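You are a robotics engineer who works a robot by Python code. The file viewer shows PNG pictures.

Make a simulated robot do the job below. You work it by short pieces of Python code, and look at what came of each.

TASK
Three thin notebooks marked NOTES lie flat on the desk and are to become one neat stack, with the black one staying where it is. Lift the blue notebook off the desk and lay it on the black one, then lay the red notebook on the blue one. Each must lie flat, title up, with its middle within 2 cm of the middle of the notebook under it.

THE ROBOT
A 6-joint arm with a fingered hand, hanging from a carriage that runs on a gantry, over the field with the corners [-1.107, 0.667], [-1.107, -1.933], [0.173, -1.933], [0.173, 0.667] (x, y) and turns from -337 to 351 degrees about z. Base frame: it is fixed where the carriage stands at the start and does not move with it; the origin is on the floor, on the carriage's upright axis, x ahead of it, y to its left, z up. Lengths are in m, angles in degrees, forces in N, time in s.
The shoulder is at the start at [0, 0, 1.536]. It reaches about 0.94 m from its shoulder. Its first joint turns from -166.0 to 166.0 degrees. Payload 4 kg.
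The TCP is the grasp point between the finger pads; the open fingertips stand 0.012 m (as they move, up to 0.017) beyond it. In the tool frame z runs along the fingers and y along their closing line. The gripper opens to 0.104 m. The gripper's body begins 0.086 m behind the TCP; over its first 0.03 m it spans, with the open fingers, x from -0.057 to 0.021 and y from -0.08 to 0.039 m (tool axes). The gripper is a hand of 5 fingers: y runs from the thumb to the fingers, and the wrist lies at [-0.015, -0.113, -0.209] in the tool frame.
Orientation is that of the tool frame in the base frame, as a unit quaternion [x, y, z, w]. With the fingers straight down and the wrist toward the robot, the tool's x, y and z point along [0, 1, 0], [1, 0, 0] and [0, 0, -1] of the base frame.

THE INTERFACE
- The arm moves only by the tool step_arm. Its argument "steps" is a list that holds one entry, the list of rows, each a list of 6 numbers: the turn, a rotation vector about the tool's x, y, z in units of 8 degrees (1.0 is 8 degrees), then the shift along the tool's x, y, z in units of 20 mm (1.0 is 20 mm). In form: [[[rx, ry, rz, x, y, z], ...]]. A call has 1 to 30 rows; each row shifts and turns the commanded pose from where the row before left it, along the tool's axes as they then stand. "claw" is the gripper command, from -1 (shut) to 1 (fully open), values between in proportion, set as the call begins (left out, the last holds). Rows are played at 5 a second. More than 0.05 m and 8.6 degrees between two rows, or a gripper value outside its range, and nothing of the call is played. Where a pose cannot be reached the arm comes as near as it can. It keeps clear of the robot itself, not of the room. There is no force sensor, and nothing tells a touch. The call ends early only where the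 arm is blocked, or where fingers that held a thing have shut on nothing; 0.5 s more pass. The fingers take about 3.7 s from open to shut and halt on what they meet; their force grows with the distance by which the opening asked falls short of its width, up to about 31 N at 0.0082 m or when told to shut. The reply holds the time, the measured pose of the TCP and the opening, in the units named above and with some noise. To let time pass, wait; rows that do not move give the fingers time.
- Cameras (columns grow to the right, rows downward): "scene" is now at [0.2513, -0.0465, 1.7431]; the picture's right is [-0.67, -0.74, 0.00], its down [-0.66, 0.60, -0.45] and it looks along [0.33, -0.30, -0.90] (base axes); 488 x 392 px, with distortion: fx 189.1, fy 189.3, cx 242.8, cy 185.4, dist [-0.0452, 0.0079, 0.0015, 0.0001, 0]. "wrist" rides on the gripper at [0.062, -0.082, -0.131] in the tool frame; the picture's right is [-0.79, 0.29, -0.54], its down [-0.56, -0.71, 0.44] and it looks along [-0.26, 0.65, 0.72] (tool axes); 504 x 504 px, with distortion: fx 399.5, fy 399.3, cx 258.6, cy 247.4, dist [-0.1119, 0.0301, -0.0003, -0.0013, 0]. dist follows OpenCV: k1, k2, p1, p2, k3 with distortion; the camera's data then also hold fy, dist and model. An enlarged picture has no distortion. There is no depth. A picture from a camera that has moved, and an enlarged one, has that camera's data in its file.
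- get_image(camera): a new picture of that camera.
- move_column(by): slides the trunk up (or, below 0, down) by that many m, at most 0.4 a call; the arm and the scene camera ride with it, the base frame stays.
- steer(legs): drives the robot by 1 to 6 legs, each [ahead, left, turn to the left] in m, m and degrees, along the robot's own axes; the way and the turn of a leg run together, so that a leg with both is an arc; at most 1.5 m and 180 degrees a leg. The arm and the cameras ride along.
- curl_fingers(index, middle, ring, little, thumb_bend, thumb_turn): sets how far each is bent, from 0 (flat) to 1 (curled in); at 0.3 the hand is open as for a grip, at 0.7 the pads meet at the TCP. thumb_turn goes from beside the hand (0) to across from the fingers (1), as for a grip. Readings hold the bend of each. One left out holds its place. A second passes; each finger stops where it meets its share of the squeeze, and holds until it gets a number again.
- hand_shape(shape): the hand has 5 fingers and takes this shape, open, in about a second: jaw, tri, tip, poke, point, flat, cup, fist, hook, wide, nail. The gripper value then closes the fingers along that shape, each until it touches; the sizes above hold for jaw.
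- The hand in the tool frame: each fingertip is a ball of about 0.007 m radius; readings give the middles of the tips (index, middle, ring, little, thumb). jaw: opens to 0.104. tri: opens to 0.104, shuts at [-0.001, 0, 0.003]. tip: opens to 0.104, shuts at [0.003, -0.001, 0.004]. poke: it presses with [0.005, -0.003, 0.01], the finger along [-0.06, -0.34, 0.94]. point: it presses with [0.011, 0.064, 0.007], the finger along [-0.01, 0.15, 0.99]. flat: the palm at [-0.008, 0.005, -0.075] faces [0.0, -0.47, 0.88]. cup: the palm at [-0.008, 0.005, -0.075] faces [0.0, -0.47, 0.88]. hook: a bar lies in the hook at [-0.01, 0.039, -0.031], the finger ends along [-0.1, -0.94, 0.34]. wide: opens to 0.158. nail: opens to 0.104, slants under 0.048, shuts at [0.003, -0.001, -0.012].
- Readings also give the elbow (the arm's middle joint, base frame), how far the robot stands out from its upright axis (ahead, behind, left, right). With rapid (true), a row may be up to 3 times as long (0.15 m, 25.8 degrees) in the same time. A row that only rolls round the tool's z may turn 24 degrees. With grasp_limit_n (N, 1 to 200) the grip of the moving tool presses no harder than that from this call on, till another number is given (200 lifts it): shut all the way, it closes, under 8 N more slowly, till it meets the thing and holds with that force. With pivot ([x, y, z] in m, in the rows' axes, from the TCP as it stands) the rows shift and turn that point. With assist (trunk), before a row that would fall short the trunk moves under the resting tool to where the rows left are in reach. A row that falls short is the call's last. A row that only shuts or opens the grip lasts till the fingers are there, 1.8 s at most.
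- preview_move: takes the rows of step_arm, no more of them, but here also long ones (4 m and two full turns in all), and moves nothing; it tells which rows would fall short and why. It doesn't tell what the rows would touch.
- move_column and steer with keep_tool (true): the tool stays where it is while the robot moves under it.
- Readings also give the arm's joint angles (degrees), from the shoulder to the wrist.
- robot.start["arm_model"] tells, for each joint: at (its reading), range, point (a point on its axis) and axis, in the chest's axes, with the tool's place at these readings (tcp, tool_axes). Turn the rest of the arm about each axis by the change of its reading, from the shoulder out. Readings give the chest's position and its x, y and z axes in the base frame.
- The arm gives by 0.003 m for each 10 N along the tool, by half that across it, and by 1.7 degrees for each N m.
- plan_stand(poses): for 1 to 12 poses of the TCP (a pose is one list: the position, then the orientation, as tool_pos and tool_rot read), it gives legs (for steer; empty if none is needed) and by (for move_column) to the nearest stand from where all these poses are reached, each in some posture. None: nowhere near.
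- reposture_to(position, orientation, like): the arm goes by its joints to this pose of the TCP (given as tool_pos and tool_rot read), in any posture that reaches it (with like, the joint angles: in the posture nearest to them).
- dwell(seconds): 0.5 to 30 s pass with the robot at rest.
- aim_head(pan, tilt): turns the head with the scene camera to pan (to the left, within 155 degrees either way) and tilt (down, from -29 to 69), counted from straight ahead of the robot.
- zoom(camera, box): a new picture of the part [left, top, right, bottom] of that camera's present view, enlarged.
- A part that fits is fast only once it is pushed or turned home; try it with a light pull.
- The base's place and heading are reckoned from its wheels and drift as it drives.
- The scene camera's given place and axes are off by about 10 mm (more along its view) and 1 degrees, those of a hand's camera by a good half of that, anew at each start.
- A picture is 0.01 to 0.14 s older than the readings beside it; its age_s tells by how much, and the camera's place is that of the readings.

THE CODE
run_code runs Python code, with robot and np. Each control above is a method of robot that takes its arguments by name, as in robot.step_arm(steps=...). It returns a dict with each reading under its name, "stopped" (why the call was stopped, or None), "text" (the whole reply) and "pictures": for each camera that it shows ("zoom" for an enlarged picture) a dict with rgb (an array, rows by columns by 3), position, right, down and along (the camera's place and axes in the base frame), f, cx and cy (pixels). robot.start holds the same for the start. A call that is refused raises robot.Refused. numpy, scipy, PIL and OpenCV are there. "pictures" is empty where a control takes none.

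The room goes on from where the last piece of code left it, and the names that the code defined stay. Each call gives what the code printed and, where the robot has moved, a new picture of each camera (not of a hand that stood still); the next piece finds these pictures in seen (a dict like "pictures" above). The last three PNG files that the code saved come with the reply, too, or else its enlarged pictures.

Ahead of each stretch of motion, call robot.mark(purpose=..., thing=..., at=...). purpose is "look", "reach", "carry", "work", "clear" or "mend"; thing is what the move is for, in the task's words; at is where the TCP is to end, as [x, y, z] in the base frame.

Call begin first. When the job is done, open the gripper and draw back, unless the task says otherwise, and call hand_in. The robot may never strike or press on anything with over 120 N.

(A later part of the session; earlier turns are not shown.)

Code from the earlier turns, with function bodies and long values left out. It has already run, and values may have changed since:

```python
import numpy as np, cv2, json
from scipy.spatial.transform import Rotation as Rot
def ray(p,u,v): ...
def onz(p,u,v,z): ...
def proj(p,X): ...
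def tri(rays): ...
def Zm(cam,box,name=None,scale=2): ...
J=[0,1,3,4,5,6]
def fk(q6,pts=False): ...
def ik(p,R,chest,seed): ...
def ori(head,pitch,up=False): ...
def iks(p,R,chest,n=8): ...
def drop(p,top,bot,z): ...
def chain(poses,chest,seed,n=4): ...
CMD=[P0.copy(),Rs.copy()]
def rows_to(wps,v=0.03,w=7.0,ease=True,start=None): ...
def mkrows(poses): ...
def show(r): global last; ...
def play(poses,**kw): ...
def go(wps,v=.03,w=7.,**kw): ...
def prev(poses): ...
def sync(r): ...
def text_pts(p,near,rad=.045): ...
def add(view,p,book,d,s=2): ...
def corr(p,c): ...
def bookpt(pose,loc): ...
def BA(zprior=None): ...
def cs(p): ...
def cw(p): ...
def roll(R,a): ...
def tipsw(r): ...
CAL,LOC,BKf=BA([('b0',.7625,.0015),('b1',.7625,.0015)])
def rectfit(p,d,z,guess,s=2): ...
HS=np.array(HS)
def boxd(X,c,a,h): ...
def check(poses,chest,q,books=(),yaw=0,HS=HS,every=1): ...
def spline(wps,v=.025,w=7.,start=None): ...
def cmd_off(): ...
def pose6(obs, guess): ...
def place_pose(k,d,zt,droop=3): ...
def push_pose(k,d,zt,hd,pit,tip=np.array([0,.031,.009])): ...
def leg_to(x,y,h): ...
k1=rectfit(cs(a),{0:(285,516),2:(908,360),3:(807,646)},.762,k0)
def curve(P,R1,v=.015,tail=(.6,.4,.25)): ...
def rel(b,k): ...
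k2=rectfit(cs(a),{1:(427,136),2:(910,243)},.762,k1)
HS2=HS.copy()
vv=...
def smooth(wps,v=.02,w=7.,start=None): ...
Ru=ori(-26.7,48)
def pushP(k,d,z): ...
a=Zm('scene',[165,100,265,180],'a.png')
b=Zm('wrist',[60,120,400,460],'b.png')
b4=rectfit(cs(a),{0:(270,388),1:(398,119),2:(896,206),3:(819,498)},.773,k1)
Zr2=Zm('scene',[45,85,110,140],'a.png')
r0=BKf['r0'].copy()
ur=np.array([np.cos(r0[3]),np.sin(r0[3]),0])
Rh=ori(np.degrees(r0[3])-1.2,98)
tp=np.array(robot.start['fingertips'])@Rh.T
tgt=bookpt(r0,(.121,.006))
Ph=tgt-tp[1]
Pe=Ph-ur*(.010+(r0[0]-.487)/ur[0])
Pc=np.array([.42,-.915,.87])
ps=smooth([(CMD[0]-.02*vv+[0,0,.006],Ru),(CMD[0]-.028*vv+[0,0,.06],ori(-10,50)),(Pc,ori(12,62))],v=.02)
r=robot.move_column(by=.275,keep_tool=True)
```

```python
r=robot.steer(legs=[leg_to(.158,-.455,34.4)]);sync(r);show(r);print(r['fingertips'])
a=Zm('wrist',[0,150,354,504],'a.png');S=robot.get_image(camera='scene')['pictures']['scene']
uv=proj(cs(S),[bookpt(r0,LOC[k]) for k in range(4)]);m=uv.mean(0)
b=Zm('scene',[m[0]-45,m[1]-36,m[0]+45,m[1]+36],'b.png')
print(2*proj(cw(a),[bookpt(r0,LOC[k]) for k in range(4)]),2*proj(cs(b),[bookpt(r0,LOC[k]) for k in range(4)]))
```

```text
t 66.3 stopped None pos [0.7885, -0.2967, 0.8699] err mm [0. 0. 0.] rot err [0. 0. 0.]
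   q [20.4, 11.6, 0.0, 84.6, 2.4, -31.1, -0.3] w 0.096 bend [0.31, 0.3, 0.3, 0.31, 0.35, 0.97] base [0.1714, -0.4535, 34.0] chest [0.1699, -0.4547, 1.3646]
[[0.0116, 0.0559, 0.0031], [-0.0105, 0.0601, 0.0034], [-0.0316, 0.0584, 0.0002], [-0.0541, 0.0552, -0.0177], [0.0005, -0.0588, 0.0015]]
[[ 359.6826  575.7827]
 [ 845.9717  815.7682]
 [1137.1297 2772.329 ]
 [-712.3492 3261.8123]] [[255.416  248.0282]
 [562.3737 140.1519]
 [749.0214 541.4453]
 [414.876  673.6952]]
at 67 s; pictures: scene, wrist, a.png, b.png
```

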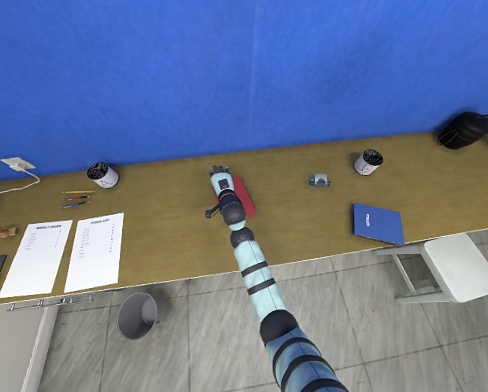

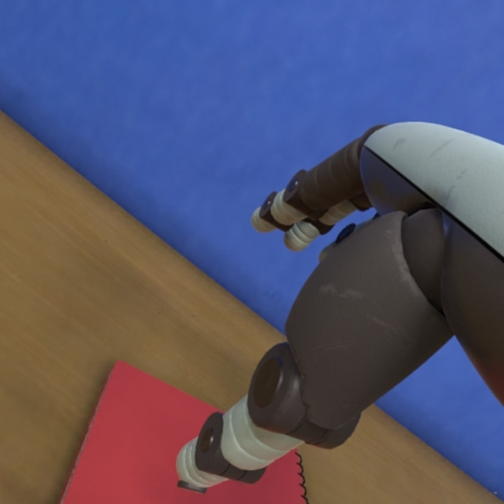

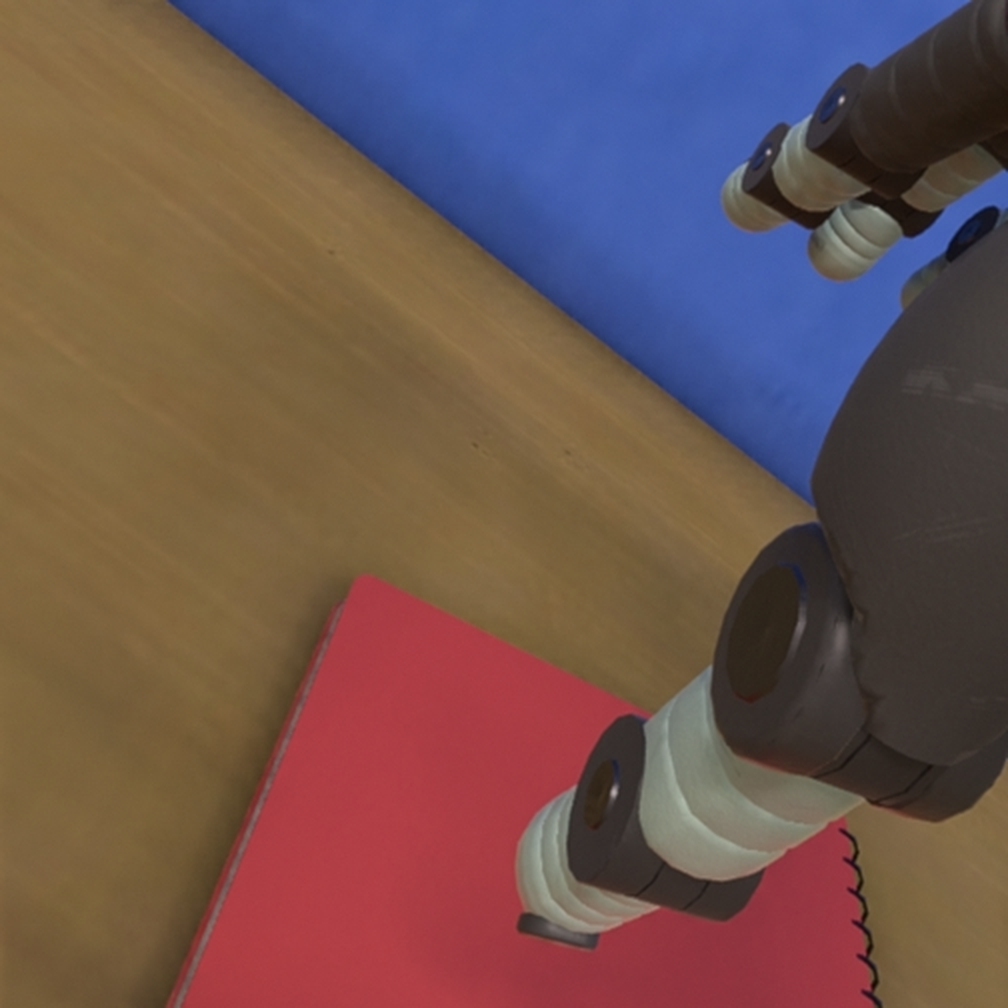

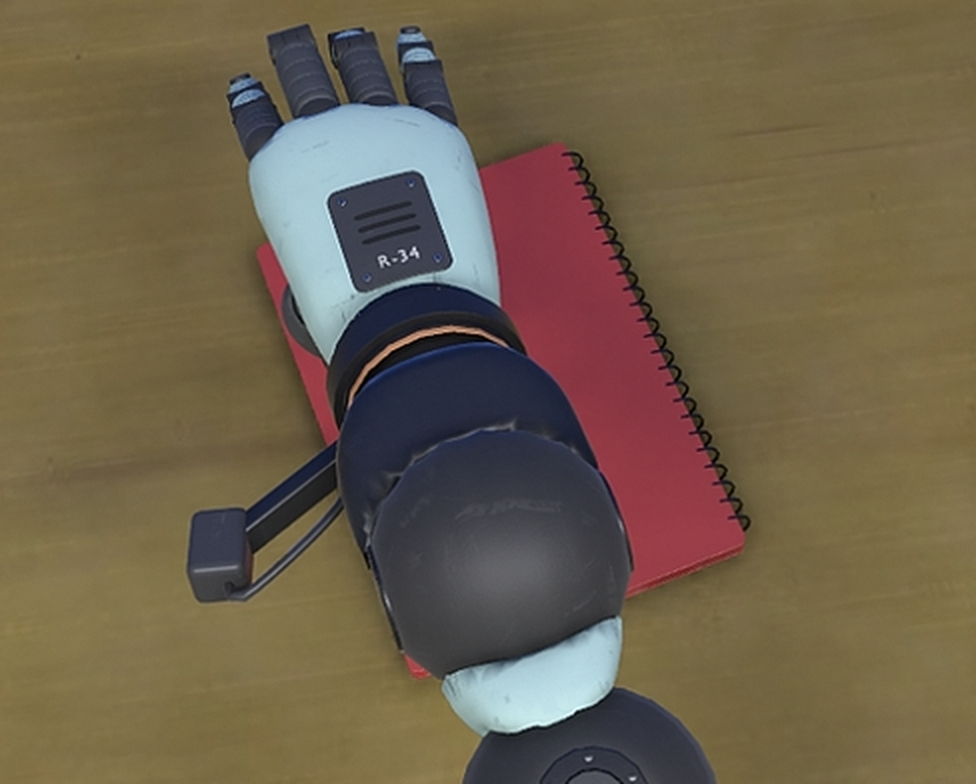

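```python
r1=rectfit(cs(b),{0:(255,248),1:(563,141),2:(748,541),3:(413,673)},.762,r0)
CMD[0]=CMD[0]+cmd_off()[0]
ur=np.array([np.cos(r1[3]),np.sin(r1[3]),0]);Rh=ori(np.degrees(r1[3])-2,98);tp=np.array(robot.start['fingertips'])@Rh.T
tgt=bookpt(r1,(.123,.006));tgt[2]=.7615;Ph=tgt-tp[1]
ps=smooth([(Ph+[-.004,.004,.035],ori(12,92)),(Ph+[0,0,.012],Rh),(Ph,Rh)],v=.014,w=6)
q=check(ps,np.array(last['chest position']),np.array(last['joint angles'])[J],[r1],34.,HS,3)
r=play(ps);print(tipsw(r),r['fingertips'])
a=Zm('wrist',[200,140,360,300],'a.png')
```

```text
fit [ 0.7552 -0.3577] deg 13.86 res mm 0.5
0 [ 0.79  -0.299  0.868] [ 20.  12.  84.   2. -33.  -0.] e 0.0 desk 76 book [66]
3 [ 0.802 -0.318  0.843] [ 24.  20.  76.  -2. -47.   0.] e 0.0 desk 66 book [56]
6 [ 0.813 -0.332  0.81 ] [ 26.  30.  60.  -4. -54.  -0.] e 0.0 desk 45 book [37]
9 [ 0.817 -0.337  0.777] [ 26.  38.  42.  -3. -51.  -1.] e 0.0 desk 5 book [9]
10 [ 0.817 -0.337  0.773] [ 26.  39.  40.  -3. -50.  -1.] e 0.0 desk 1 book [7]
t 71.6 stopped None pos [0.8172, -0.3356, 0.7724] err mm [-0.1  1.  -1. ] rot err [0.2  0.02 0.34]
   q [26.2, 38.6, 0.0, 40.7, -3.4, -50.3, -0.8] w 0.096 bend [0.31, 0.3, 0.3, 0.31, 0.35, 0.97] base [0.1716, -0.4532, 34.0] chest [0.1701, -0.4544, 1.3646]
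[[ 0.8685 -0.3129  0.7607]
 [ 0.8771 -0.3333  0.7607]
 [ 0.8804 -0.3542  0.764 ]
 [ 0.8845 -0.3764  0.7821]
 [ 0.76   -0.3475  0.7791]] [[0.0113, 0.056, 0.004], [-0.0105, 0.0601, 0.0034], [-0.0316, 0.0584, 0.0002], [-0.0541, 0.0552, -0.0177], [0.0005, -0.0588, 0.0015]]
at 72 s; pictures: scene, wrist, a.png
```

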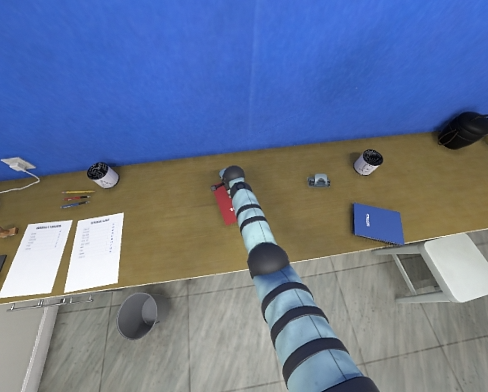

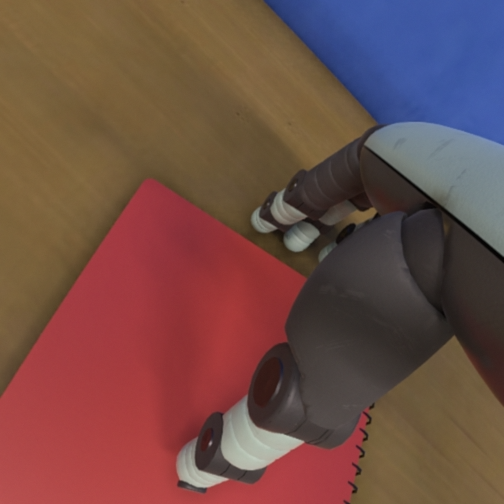

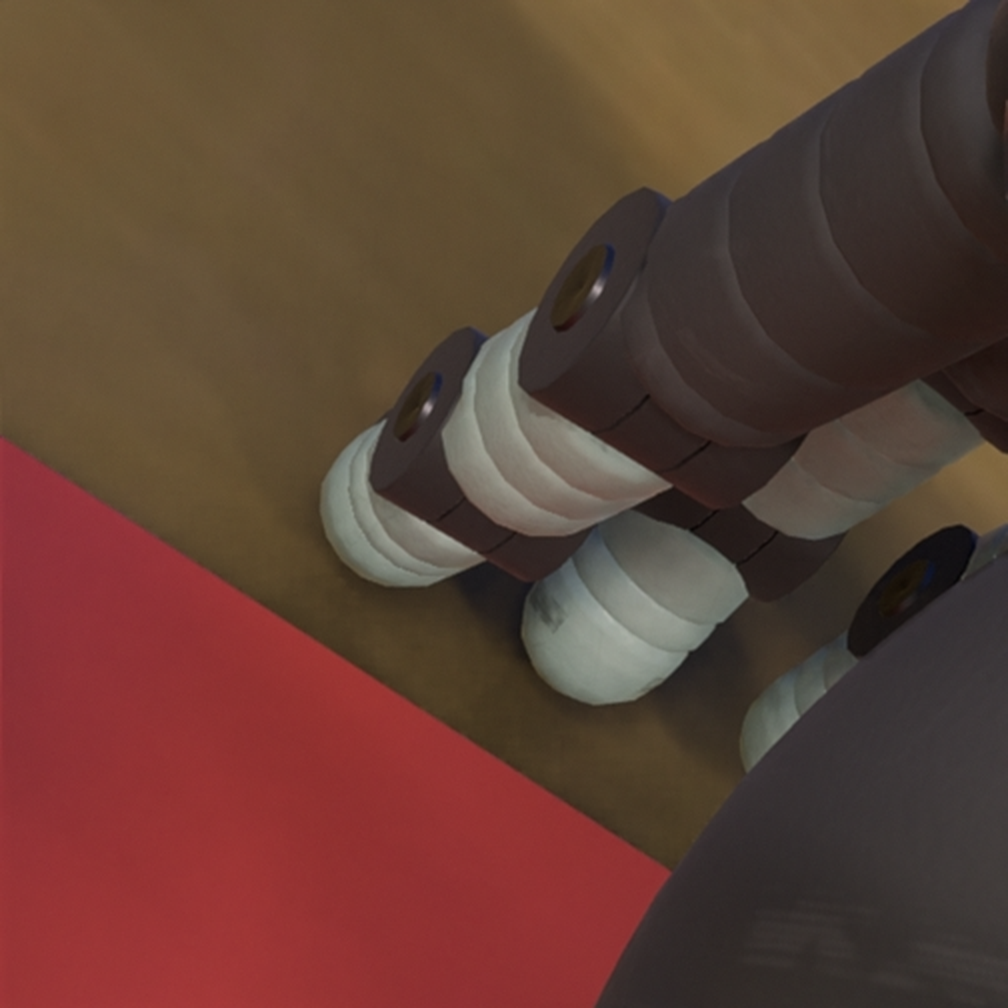

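```python
Pe=Ph-ur*(.010+(r1[0]-.488)/ur[0])+[0,0,-.0005]
robot.mark(purpose='work',thing='red notebook',at=Pe.round(4).tolist())
wt=np.r_[.3,.4,.6,.8,np.ones(16),.7,.4,.2];s=np.cumsum(wt)/wt.sum()
r=play([(Ph+(Pe-Ph)*t,Rh) for t in s]);print(tipsw(r))
a=Zm('scene',[195,215,295,305],'a.png');b=Zm('wrist',[0,104,400,504],'b.png')
```

```text
t 76.6 stopped None pos [0.5405, -0.4057, 0.7723] err mm [ 0.1 -0.7 -0.6] rot err [ 0.13 -0.07  0.34]
   q [36.2, -10.2, 0.0, 108.3, -19.4, -68.6, 6.0] w 0.094 bend [0.31, 0.3, 0.3, 0.31, 0.35, 0.97] base [0.1716, -0.4532, 34.0] chest [0.1702, -0.4543, 1.3646]
[[ 0.5951 -0.3822  0.7611]
 [ 0.5987 -0.403   0.7598]
 [ 0.6037 -0.4243  0.764 ]
 [ 0.6078 -0.4465  0.7821]
 [ 0.4827 -0.4183  0.7795]]
at 77 s; pictures: scene, wrist, a.png, b.png
```

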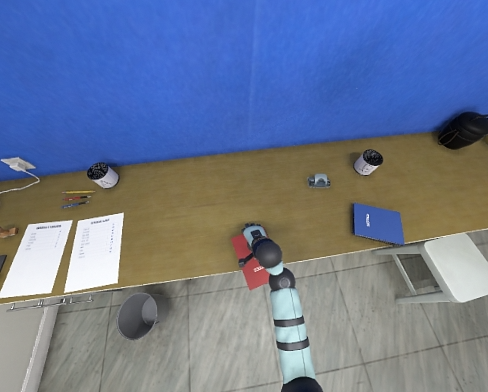

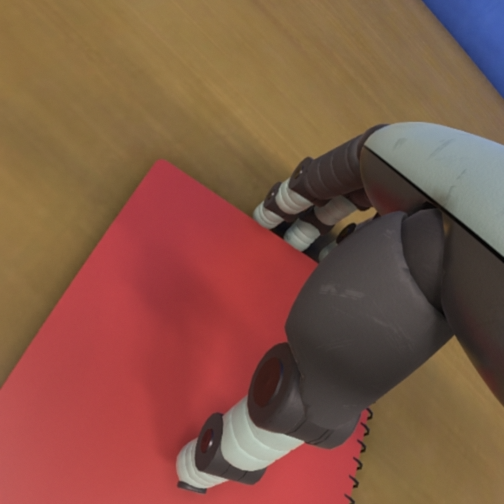

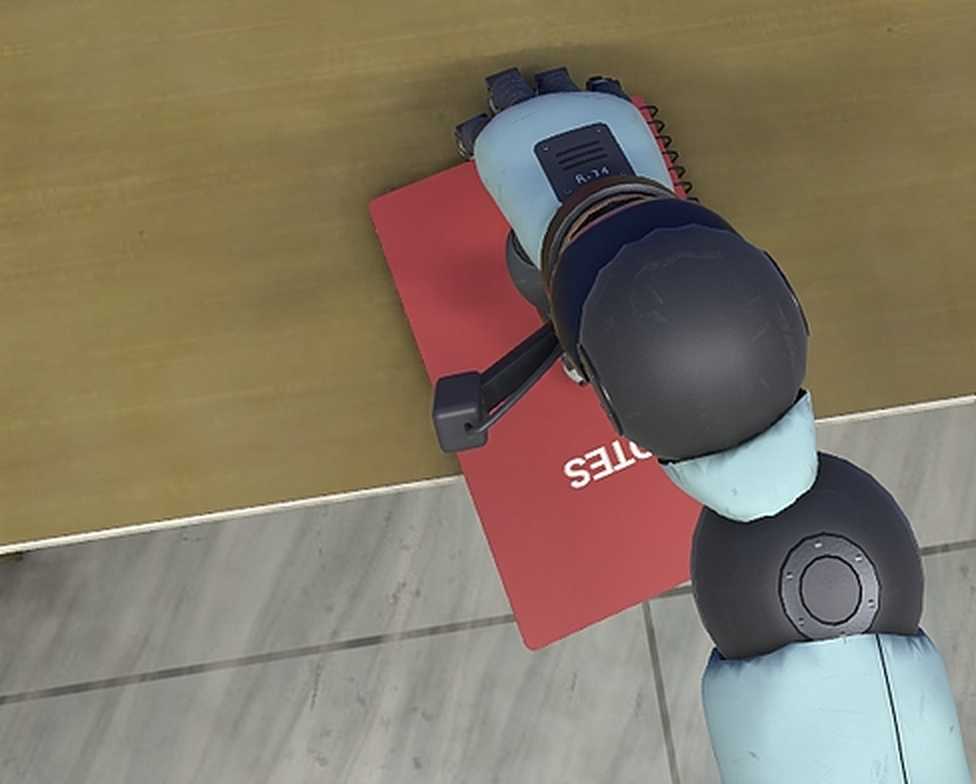

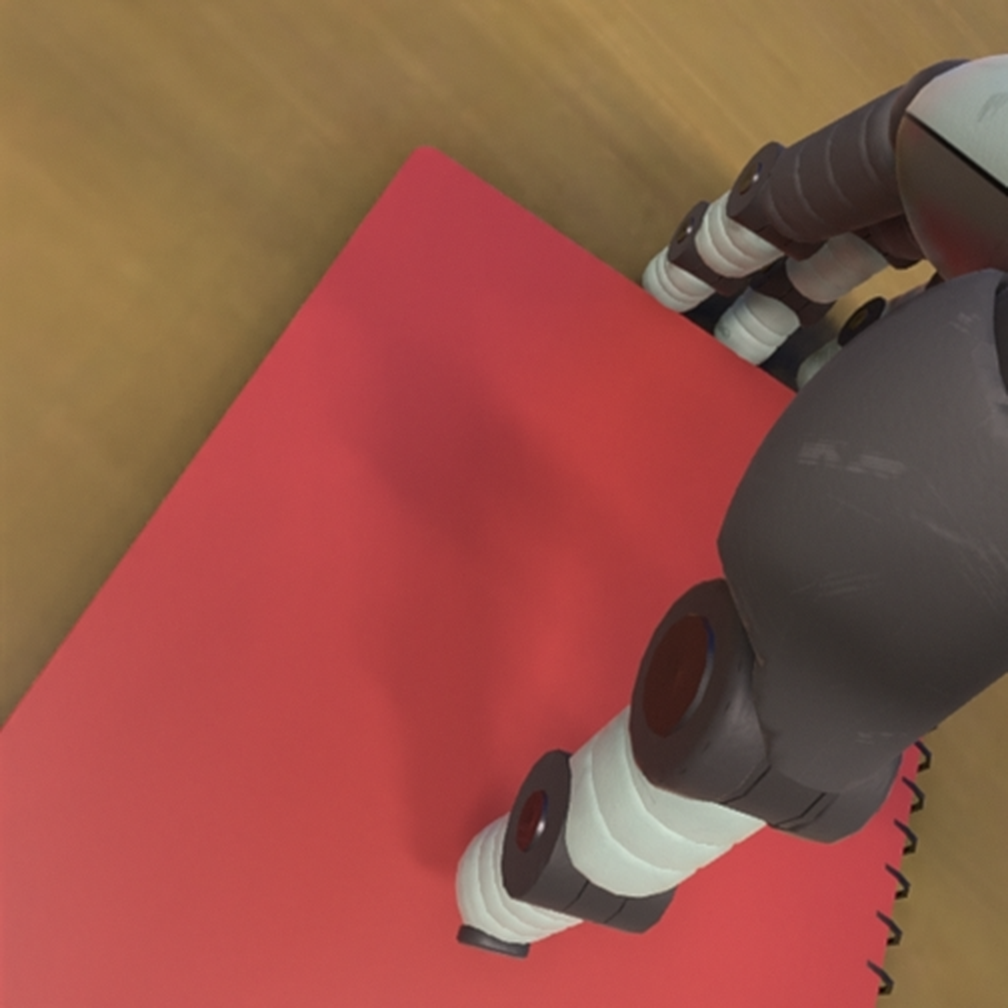

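```python
r2=rectfit(cs(a),{0:(366,202),1:(641,93),3:(528,654)},.762,r1)
print('edge',[onz(cs(a),u/2,v/2,.750) for u,v in((0,547),(975,397))])
G=bookpt(r2,(-.1047+.051,-.0742+.028));G[2]=.7572;hp=np.degrees(r2[3])-48.7;print(G,hp)
qn=np.array(last['joint angles'])[J];ch=np.array(last['chest position'])
M=[.465,-.385,.84,12,73]
h0=np.degrees(r1[3])-2
ps1=spline([[*CMD[0],h0,98],[*(CMD[0]+.006*ur+[0,0,.006]),h0,98],[*(CMD[0]+[.002,0.003,.035]),h0,94],M])
q=check(ps1,ch,qn,[r2],34)
st=np.array([-.17,-.17,ch[2]])
for t in(.1,.2,.35,.5,.75,1): q=check(ps1[-1:],ch+(st-ch)*t,q,yaw=34-29*t)
for z in(1.25,1.15,1.09): q=check(ps1[-1:],[*st[:2],z],q,yaw=5)
ps2=spline([M,[.39,G[1]+.02,.84,-8,55],[.325,G[1]+.04,.80,-23,28],[*(G+[-.088,.04,0]),hp+1,3],[*(G+[-.045,.025,0]),hp,0],[*G,hp,0]])
q=check(ps2,[*st[:2],1.09],q,[r2],5)
```

```text
fit [ 0.4903 -0.421 ] deg 13.18 res mm 0.6
edge [array([ 0.4473, -0.1404,  0.75  ]), array([ 0.4451, -0.6015,  0.75  ])]
[ 0.4275 -0.3883  0.7572] -35.52444411495067
0 [ 0.545 -0.404  0.777] [ 35. -10. 108. -18. -70.   6.] e 0.0 desk 5 book [1]
1 [ 0.545 -0.403  0.791] [ 36. -10. 111. -21. -71.   8.] e 0.0 desk 20 book [13]
2 [ 0.541 -0.401  0.812] [ 37. -13. 116. -23. -68.   9.] e 0.0 desk 45 book [36]
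3 [ 0.525 -0.398  0.826] [ 36. -18. 121. -20. -63.   7.] e 0.0 desk 58 book [48]
4 [ 0.506 -0.394  0.834] [ 35. -24. 125. -17. -55.   4.] e 0.0 desk 61 book [51]
5 [ 0.486 -0.389  0.839] [ 34. -30. 127. -13. -47.   2.] e 0.0 desk 63 book [51]
6 [ 0.471 -0.386  0.84 ] [ 32. -34. 127. -10. -40.   1.] e 0.0 desk 65 book [49]
7 [ 0.465 -0.385  0.84 ] [ 31. -36. 127.  -9. -37.   0.] e 0.0 desk 67 book [48]
0 [ 0.465 -0.385  0.84 ] [ 48. -30. 124. -31. -40.   3.] e 0.0 desk 67 book []
0 [ 0.465 -0.385  0.84 ] [ 53. -23. 120. -41. -42.   6.] e 0.0 desk 67 book []
0 [ 0.465 -0.385  0.84 ] [ 54. -12. 113. -49. -43.  10.] e 0.0 desk 67 book []
0 [ 0.465 -0.385  0.84 ] [ 52.  -2. 103. -52. -43.  11.] e 0.0 desk 67 book []
0 [ 0.465 -0.385  0.84 ] [ 47.  15.  82. -51. -40.   6.] e 0.0 desk 67 book []
0 [ 0.465 -0.385  0.84 ] [ 40.  34.  50. -44. -32.  -5.] e 0.0 desk 67 book []
0 [ 0.465 -0.385  0.84 ] [ 41.  36.  69. -59. -45.  16.] e 0.0 desk 67 book []
0 [ 0.465 -0.385  0.84 ] [ 42.  44.  76. -75. -51.  37.] e 0.0 desk 67 book []
0 [ 0.465 -0.385  0.84 ] [ 42.  50.  77. -84. -52.  48.] e 4.0 desk 67 book []
0 [ 0.459 -0.384  0.84 ] [ 43.  48.  81. -84. -52.  50.] e 3.6 desk 69 book [46]
1 [ 0.445 -0.381  0.84 ] [ 43.  44.  90. -84. -53.  55.] e 0.4 desk 74 book [44]
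2 [ 0.427 -0.377  0.84 ] [ 44.  37. 101. -80. -55.  56.] e 0.0 desk 84 book [40]
3 [ 0.408 -0.373  0.84 ] [ 44.  30. 110. -72. -56.  52.] e 0.0 desk 94 book [37]
4 [ 0.391 -0.369  0.84 ] [ 43.  22. 118. -58. -56.  42.] e 0.0 desk 104 book [39]
5 [ 0.373 -0.364  0.837] [ 40.  13. 123. -40. -53.  28.] e 0.0 desk 114 book [44]
6 [ 0.355 -0.358  0.829] [ 36.   4. 126. -23. -45.  15.] e 0.0 desk 117 book [51]
7 [ 0.339 -0.353  0.819] [ 32.  -3. 127. -11. -34.   6.] e 0.0 desk 120 book [60]
8 [ 0.328 -0.349  0.808] [ 27.  -8. 125.  -2. -22.   1.] e 0.0 desk 123 book [66]
9 [ 0.325 -0.348  0.797] [ 23. -10. 120.   6.  -9.  -2.] e 0.0 desk 123 book [64]
10 [ 0.326 -0.348  0.787] [ 19. -10. 114.  12.   3.  -3.] e 0.0 desk 120 book [60]
11 [ 0.328 -0.348  0.775] [ 15.  -9. 107.  18.  15.  -3.] e 0.0 desk 116 book [57]
12 [ 0.332 -0.348  0.764] [12. -7. 98. 25. 27. -1.] e 0.0 desk 110 book [57]
13 [ 0.342 -0.349  0.757] [10. -2. 88. 31. 38.  3.] e 0.0 desk 96 book [52]
14 [ 0.364 -0.356  0.757] [11.  2. 81. 32. 42.  4.] e 0.0 desk 73 book [44]
15 [ 0.386 -0.365  0.757] [12.  6. 76. 32. 43.  5.] e 0.0 desk 51 book [37]
16 [ 0.407 -0.376  0.757] [13. 10. 71. 31. 44.  5.] e 0.0 desk 32 book [29]
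17 [ 0.422 -0.384  0.757] [14. 13. 68. 31. 45.  6.] e 0.0 desk 21 book [20]
18 [ 0.427 -0.388  0.757] [14. 14. 66. 30. 46.  6.] e 0.0 desk 17 book [14]
at 77 s; pictures: none, as the robot has not moved
```

```python
G=bookpt(r2,(-.1047+.049,-.0742+.028));G[2]=.7572
M=[.46,-.39,.84,6,65]
ps1=spline([[*CMD[0],h0,98],[*(CMD[0]+.006*ur+[0,0,.006]),h0,98],[*(CMD[0]+[.002,0.003,.035]),h0,94],M])
q=check(ps1,ch,qn,[r2],34)
st=np.array([-.17,-.2,ch[2]])
for t in(.1,.2,.35,.5,.75,1): q=check(ps1[-1:],ch+(st-ch)*t,q,yaw=34-29*t)
for z in(1.25,1.15,1.09): q=check(ps1[-1:],[*st[:2],z],q,yaw=5)
ps2=spline([M,[.385,G[1]+.018,.835,-11,48],[.335,G[1]+.035,.80,-24,26],[*(G+[-.082,.035,0]),hp+1,3],[*(G+[-.045,.022,0]),hp,0],[*G,hp,0]])
q=check(ps2,[*st[:2],1.09],q,[r2],5);prev(ps1)
```

```text
0 [ 0.546 -0.404  0.777] [ 35. -10. 109. -18. -70.   6.] e 0.0 desk 5 book [2]
1 [ 0.545 -0.403  0.794] [ 36. -10. 112. -21. -71.   8.] e 0.0 desk 23 book [15]
2 [ 0.538 -0.401  0.815] [ 37. -14. 117. -22. -67.   8.] e 0.0 desk 50 book [40]
3 [ 0.522 -0.398  0.828] [ 35. -21. 122. -15. -58.   4.] e 0.0 desk 57 book [47]
4 [ 0.503 -0.395  0.835] [ 31. -28. 125.  -7. -48.   1.] e 0.0 desk 58 book [48]
5 [ 0.482 -0.393  0.839] [ 22. -34. 125.   4. -35.  -0.] e 0.0 desk 58 book [45]
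6 [ 0.467 -0.391  0.84 ] [  7. -38. 125.  20. -26.   1.] e 0.0 desk 60 book [42]
7 [ 0.46 -0.39  0.84] [ -5. -39. 124.  32. -23.   3.] e 0.0 desk 61 book [40]
0 [ 0.46 -0.39  0.84] [ 35. -35. 122. -10. -25.  -1.] e 0.0 desk 61 book []
0 [ 0.46 -0.39  0.84] [ 46. -29. 119. -24. -28.   0.] e 0.0 desk 61 book []
0 [ 0.46 -0.39  0.84] [ 50. -19. 113. -33. -31.   2.] e 0.0 desk 61 book []
0 [ 0.46 -0.39  0.84] [ 49. -10. 105. -37. -33.   4.] e 0.0 desk 61 book []
0 [ 0.46 -0.39  0.84] [ 44.   6.  88. -39. -31.   3.] e 0.0 desk 61 book []
0 [ 0.46 -0.39  0.84] [ 38.  24.  63. -37. -25.  -2.] e 0.0 desk 61 book []
0 [ 0.46 -0.39  0.84] [ 39.  26.  82. -48. -41.  15.] e 0.0 desk 61 book []
0 [ 0.46 -0.39  0.84] [ 40.  33.  91. -64. -50.  35.] e 0.0 desk 61 book []
0 [ 0.46 -0.39  0.84] [ 41.  40.  93. -75. -53.  49.] e 0.0 desk 61 book []
0 [ 0.453 -0.388  0.84 ] [ 41.  38.  97. -74. -53.  49.] e 0.0 desk 64 book [39]
1 [ 0.437 -0.384  0.84 ] [ 41.  32. 104. -69. -54.  48.] e 0.0 desk 72 book [36]
2 [ 0.415 -0.379  0.838] [ 40.  24. 113. -58. -55.  41.] e 0.0 desk 83 book [31]
3 [ 0.396 -0.374  0.836] [ 37.  15. 120. -41. -54.  29.] e 0.0 desk 94 book [29]
4 [ 0.379 -0.369  0.834] [ 32.   7. 124. -23. -49.  15.] e 0.0 desk 104 book [33]
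5 [ 0.361 -0.363  0.826] [ 27.   0. 126.  -8. -39.   5.] e 0.0 desk 113 book [40]
6 [ 0.346 -0.357  0.816] [ 22.  -5. 125.   3. -27.  -1.] e 0.0 desk 118 book [48]
7 [ 0.336 -0.354  0.805] [ 17.  -9. 122.  10. -15.  -4.] e 0.0 desk 119 book [53]
8 [ 0.335 -0.354  0.794] [ 13. -10. 117.  17.  -2.  -5.] e 0.0 desk 117 book [49]
9 [ 0.336 -0.354  0.782] [ 10.  -9. 109.  22.  11.  -4.] e 0.0 desk 112 book [48]
10 [ 0.338 -0.354  0.769] [  7.  -7. 101.  28.  23.  -2.] e 0.0 desk 105 book [49]
11 [ 0.342 -0.354  0.758] [ 5. -3. 91. 35. 35.  2.] e 0.0 desk 98 book [50]
12 [ 0.36  -0.359  0.757] [ 5.  2. 83. 38. 41.  4.] e 0.0 desk 77 book [44]
13 [ 0.383 -0.368  0.757] [ 7.  6. 77. 37. 43.  5.] e 0.0 desk 55 book [37]
14 [ 0.404 -0.377  0.757] [ 8.  9. 72. 36. 44.  6.] e 0.0 desk 35 book [28]
15 [ 0.419 -0.385  0.757] [ 9. 12. 69. 36. 45.  7.] e 0.0 desk 23 book [21]
16 [ 0.426 -0.389  0.757] [10. 13. 67. 36. 45.  7.] e 0.0 desk 19 book [16]
every row is in reach
fingertips at the last pose, as now bent (base frame): [[0.507, -0.375, 0.857], [0.516, -0.394, 0.861], [0.517, -0.415, 0.864], [0.508, -0.44, 0.879], [0.407, -0.395, 0.814]]
at 79 s; pictures: scene, wrist
```

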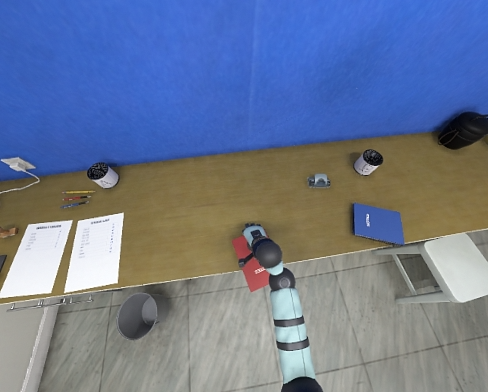

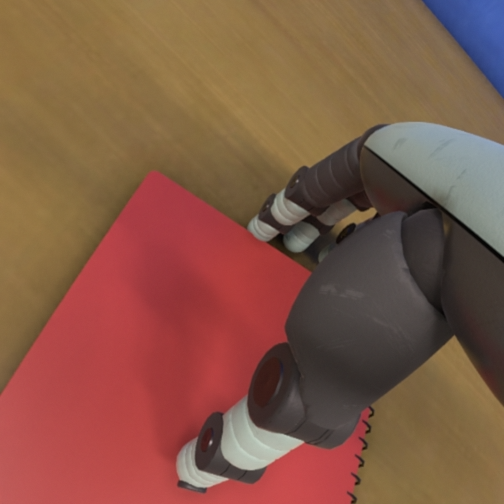

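```python
M=[.462,-.391,.84,8,65]
ps1=spline([[*CMD[0],h0,98],[*(CMD[0]+.008*ur+[0,0,.005]),h0,98],[*(CMD[0]+[.004,0.003,.035]),h0,94],M])
robot.mark(purpose='reach',thing='red notebook',at=G.round(4).tolist())
r=play(ps1)
r=robot.steer(legs=[leg_to(-.17,-.215,5)],keep_tool=True);show(r)
if r['stopped'] is None:
    q,e=ik(np.array(r['tool_pos']),Rot.from_quat(r['tool_rot']).as_matrix(),np.r_[r['chest position'][:2],1.092],np.array([36,40,93,-75,-53,49.]));print(q,e)
    if e<1:
        r=robot.move_column(by=-.273,keep_tool=True);show(r)
```

```text
t 81.2 stopped None pos [0.4622, -0.3911, 0.8402] err mm [ 0.2 -0.1  0.2] rot err [-0.07 -0.14  0.21]
   q [17.1, -39.7, 0.0, 123.9, 8.5, -22.3, 0.9] w 0.0965 bend [0.3, 0.3, 0.3, 0.31, 0.35, 0.97] base [0.1716, -0.4531, 34.0] chest [0.17, -0.4542, 1.3646]
t 90.1 stopped None pos [0.4615, -0.3874, 0.8393] err mm [-0.5  3.6 -0.7] rot err [0.01 0.12 0.14]
   q [36.8, 24.4, 0.0, 62.2, -38.5, -25.5, -2.4] w 0.0965 bend [0.3, 0.3, 0.3, 0.31, 0.35, 0.97] base [-0.1719, -0.2158, 5.6] chest [-0.1723, -0.2132, 1.3645]
[ 34.5829  40.0225  92.8371 -75.5323 -51.816   48.3366] 2.5750530412237625e-13
t 94.7 stopped None pos [0.4606, -0.3882, 0.8405] err mm [-1.4  2.8  0.5] rot err [-0.06  0.04  0.12]
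   q [40.0, 40.1, 0.0, 92.9, -75.8, -51.9, 48.5] w 0.0965 bend [0.3, 0.3, 0.3, 0.31, 0.35, 0.97] base [-0.172, -0.2158, 5.6] chest [-0.1725, -0.214, 1.0921]
at 95 s; pictures: scene, wrist
```

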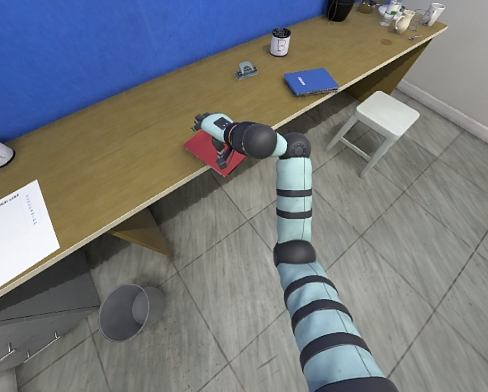

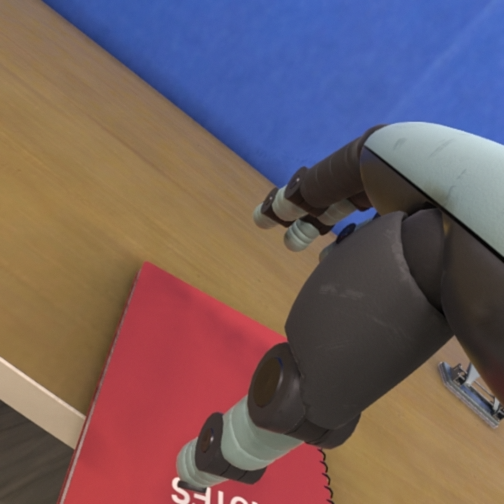

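```python
a=Zm('scene',[170,105,270,185],'a.png');b=Zm('wrist',[0,200,304,504],'b.png')
print(2*proj(cs(a),[bookpt(r2,LOC[k]) for k in range(4)]),2*proj(cw(b),[bookpt(r2,LOC[k]) for k in range(1)]))
```

```text
[[111.6249 389.3399]
 [387.5193 168.6706]
 [790.708  432.0106]
 [521.8452 696.5036]] [[517.4314 162.6428]]
at 97 s; pictures: a.png, b.png
```

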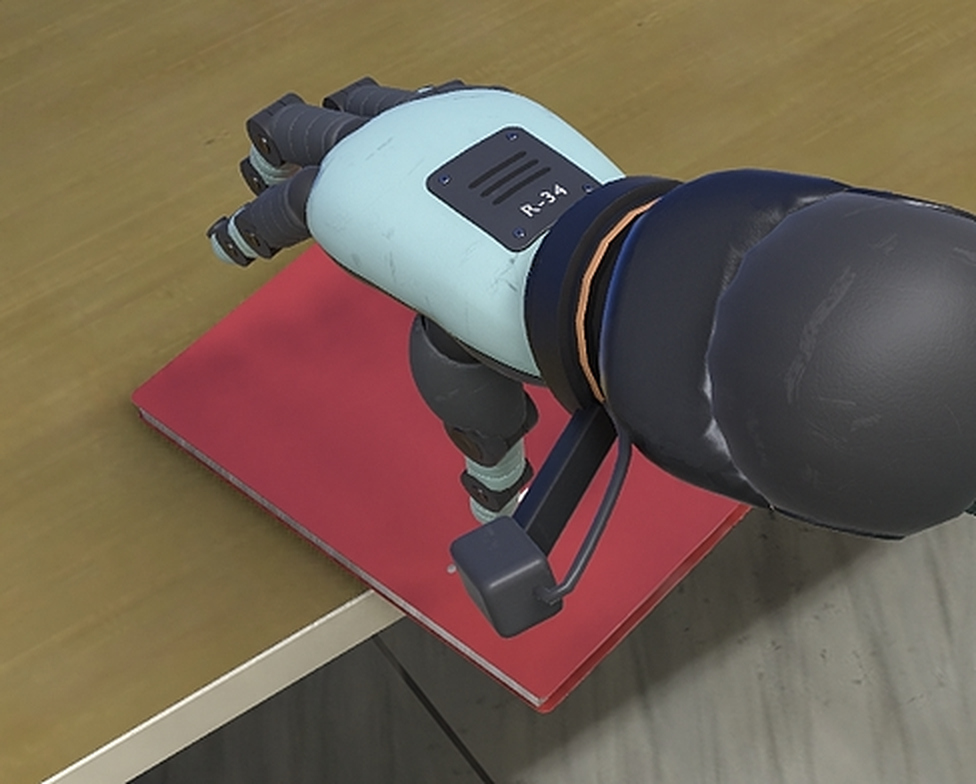

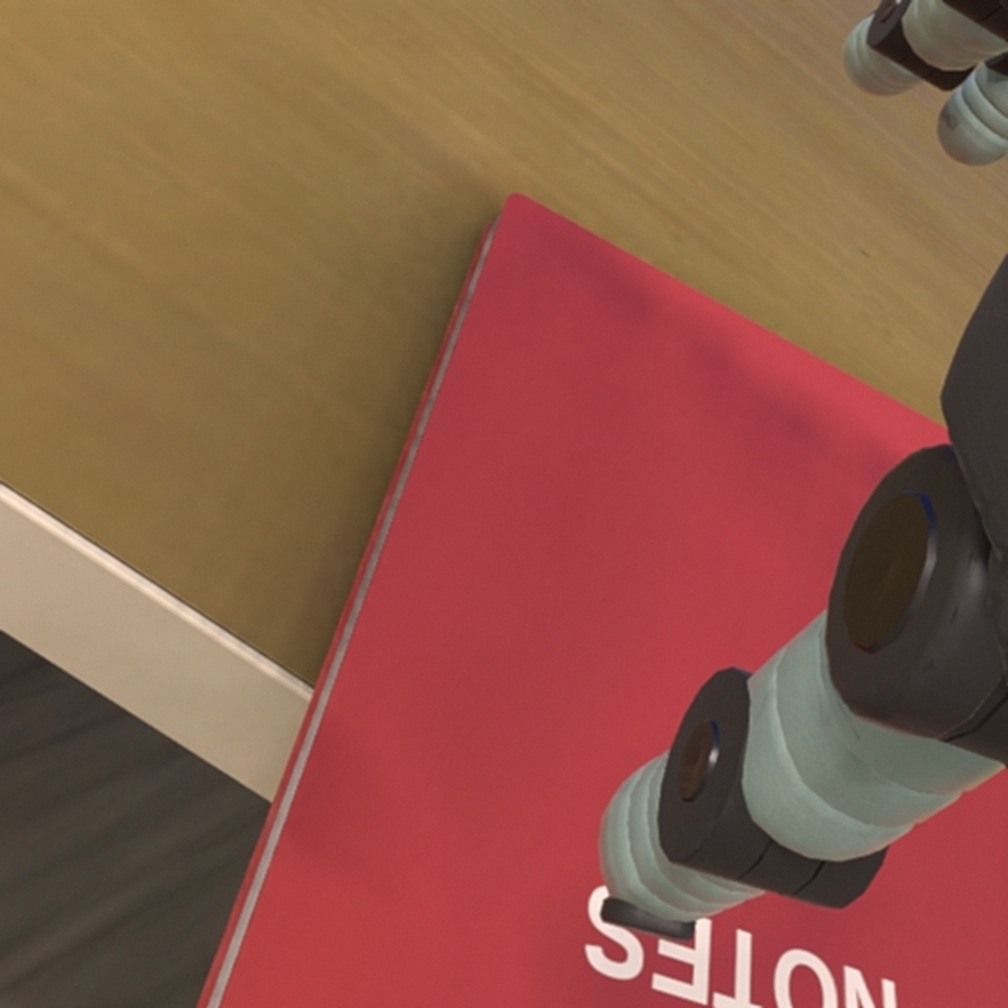

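```python
r3=rectfit(cs(a),{0:(128,398),3:(543,704)},.762,r2)
print(onz(cw(b),513/2-.25,189/2-.25,.762),bookpt(r3,LOC[0]))
print('edge',[onz(cs(a),u/2,v/2,.750) for u,v in((45,783),(368,590))],[onz(cw(b),u/2,v/2,.750) for u,v in((0,484),(312,690))])
CMD[0]=CMD[0]+cmd_off()[0]
G=bookpt(r3,(-.1047+.051,-.0742+.028));G[2]=.7575;hp=np.degrees(r3[3])-48.7;print(G,hp)
assert G[0]<.427
ps2=spline([[*CMD[0],8,65],[.382,G[1]+.018,.836,-11,48],[.332,G[1]+.035,.80,-24,26],[*(G+[-.082,.035,0]),hp+1,3],[*(G+[-.045,.022,0]),hp,0],[*G,hp,0]])
prev(ps2)
robot.mark(purpose='reach',thing='red notebook',at=G.round(4).tolist())
r=play(ps2,claw=-0.1);print(tipsw(r))
a=Zm('scene',[170,105,270,185],'a.png')
```

```text
fit [ 0.4839 -0.4244] deg 13.53 res mm 0.1
[ 0.5653 -0.3283  0.762 ] [ 0.5684 -0.3277  0.762 ]
edge [array([ 0.4478, -0.2261,  0.75  ]), array([ 0.4482, -0.3565,  0.75  ])] [array([ 0.446 , -0.3045,  0.75  ]), array([ 0.4458, -0.3573,  0.75  ])]
[ 0.4208 -0.392   0.7575] -35.17186180930721
every row is in reach
fingertips at the last pose, as now bent (base frame): [[0.429, -0.385, 0.816], [0.418, -0.403, 0.817], [0.403, -0.418, 0.817], [0.374, -0.427, 0.813], [0.422, -0.392, 0.699]]
t 103.0 stopped None pos [0.4203, -0.3923, 0.7569] err mm [-0.5 -0.3 -0.6] rot err [0.14 0.07 0.26]
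   q [9.0, 12.3, 0.0, 68.2, 36.0, 44.8, 7.1] w 0.0463 bend [0.52, 0.53, 0.52, 0.52, 0.52, 1.0] base [-0.172, -0.2158, 5.6] chest [-0.1725, -0.2139, 1.0922]
[[ 0.4282 -0.3885  0.7872]
 [ 0.4177 -0.4033  0.7871]
 [ 0.4034 -0.416   0.7882]
 [ 0.3814 -0.4265  0.7877]
 [ 0.4215 -0.3943  0.726 ]]
at 103 s; pictures: scene, wrist, a.png
```

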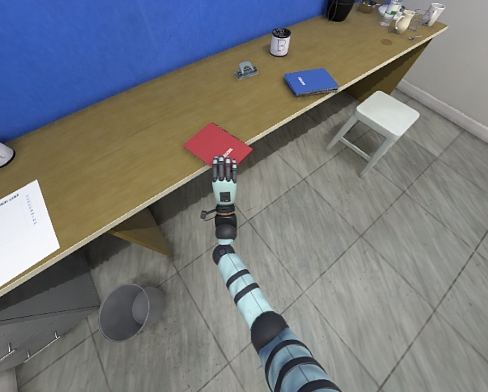

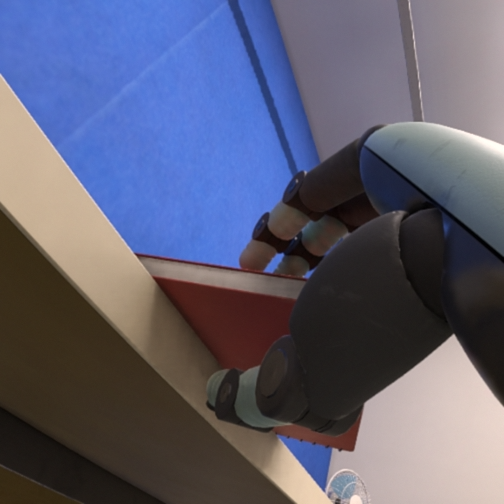

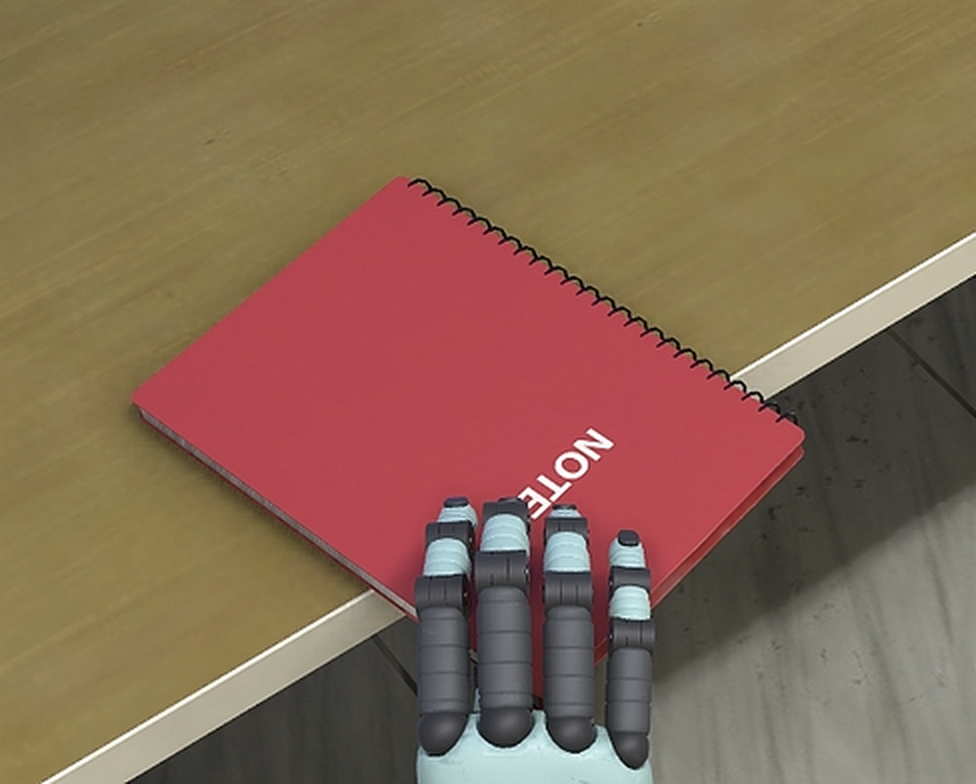

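```python
Rg=CMD[1].copy();G=CMD[0].copy()
r=play([(G,Rg)]*11,claw=-1);print(r['fingertips'])
ft=np.array(r['fingertips']);gap=ft[1,1]-ft[4,1];print(gap)
if gap>.019:
    robot.mark(purpose='carry',thing='red notebook',at=[.433,-.988,.781])
    u3=np.array([np.cos(r3[3]),np.sin(r3[3]),0])
    def Rlift(yaw,tilt): return Rot.from_euler('z',yaw,degrees=True).as_matrix()@Rot.from_rotvec(-u3*np.radians(tilt)).as_matrix()@Rg
    r=play(smooth([(G+[0,0,.02],Rlift(0,5)),(G+[0,-.02,.092],Rlift(20,12))],v=.011,w=4));print(r['fingertips'])
a=Zm('scene',[160,85,275,180],'a.png');b=Zm('wrist',[0,104,400,504],'b.png')
```

```text
t 107.5 stopped None pos [0.4204, -0.392, 0.7568] err mm [-0.4  0.  -0.7] rot err [-0.08  0.32  0.44]
   q [9.1, 12.1, 0.0, 68.5, 35.4, 44.7, 6.4] w 0.004 bend [0.68, 0.69, 0.69, 0.7, 0.66, 1.0] base [-0.172, -0.2158, 5.6] chest [-0.1725, -0.2139, 1.0922]
[[0.0057, 0.0095, 0.0041], [-0.01, 0.0098, 0.0027], [-0.0276, 0.0089, 0.0006], [-0.0453, 0.008, -0.0119], [-0.0001, -0.0122, 0.0029]]
0.022
t 110.2 stopped None pos [0.4194, -0.4116, 0.8479] err mm [-1.4  0.4 -1.6] rot err [0.08 0.51 0.29]
   q [33.3, 12.6, 0.0, 79.7, -19.8, 42.9, -10.4] w 0.0042 bend [0.66, 0.69, 0.7, 0.7, 0.67, 1.0] base [-0.172, -0.2158, 5.6] chest [-0.1727, -0.2137, 1.0921]
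[[0.0053, 0.0102, 0.0048], [-0.01, 0.0098, 0.0027], [-0.0269, 0.0083, 0.0009], [-0.0455, 0.0083, -0.012], [0.0022, -0.0127, 0.003]]
at 110 s; pictures: scene, wrist, a.png, b.png
```

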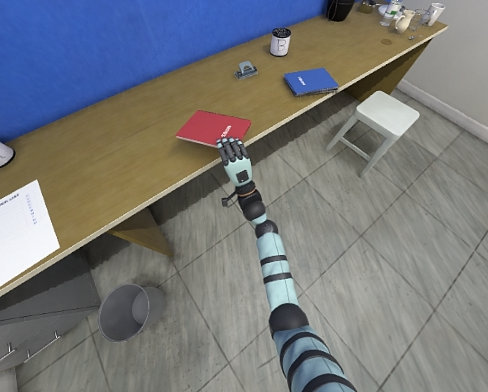

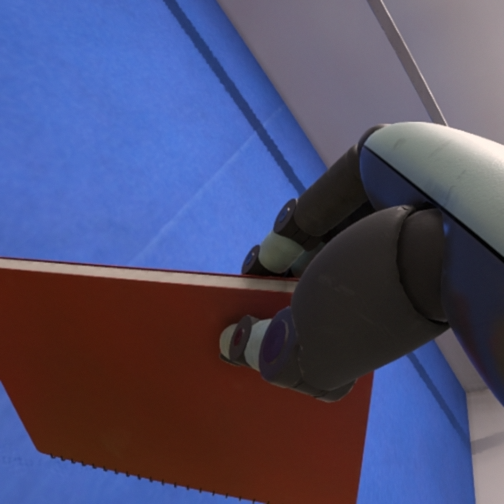

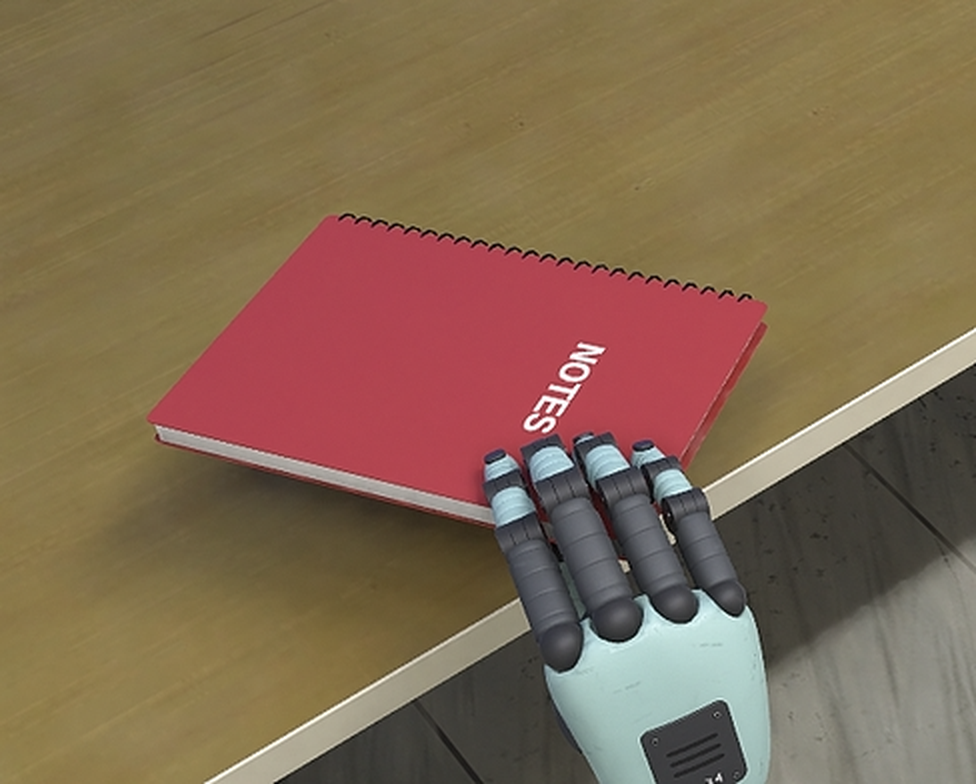

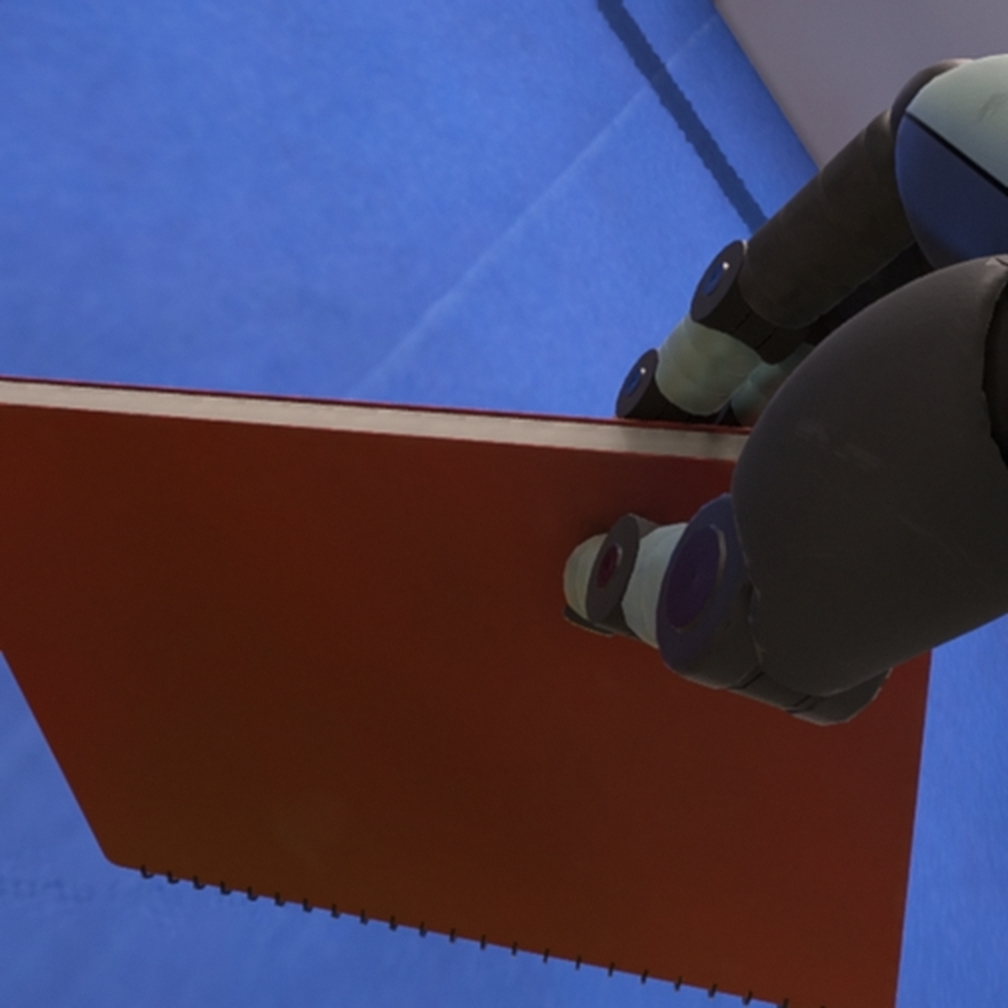

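```python
c,Rb=pose6([(cs(a),0,0,(144,421),2),(cs(a),1,0,(327,214),2),(cs(a),2,0,(771,303),2),(cw(b),1,1,(108,863),2)],[.49,-.43,.84,0,0,.58])
Rm=Rot.from_quat(last['tool_rot']).as_matrix()
print('normal in tool',Rm.T@Rb[:,2],'tips in book',(tipsw(last)-c)@Rb)
b2_=Zm('wrist',[0,104,400,504],'b.png')
print(np.abs(b2_['rgb'].astype(float)-b['rgb']).mean())
```

```text
res 0.0 mid [ 0.4964 -0.4311  0.8435] normal [ 0.138  -0.0582  0.9887] tilt 8.6 head 32.5
bottom corners [[ 0.5441 -0.312   0.8327]
 [ 0.6218 -0.437   0.8145]
 [ 0.4457 -0.5491  0.8325]
 [ 0.368  -0.424   0.8507]]
normal in tool [-0.1559  0.9436  0.2922] tips in book [[-0.0484  0.0608  0.0028]
 [-0.0612  0.0521  0.0042]
 [-0.0748  0.0419  0.0049]
 [-0.0972  0.0387  0.004 ]
 [-0.05    0.0526 -0.0188]]
2.76398993239271
at 110 s; pictures: b.png
```

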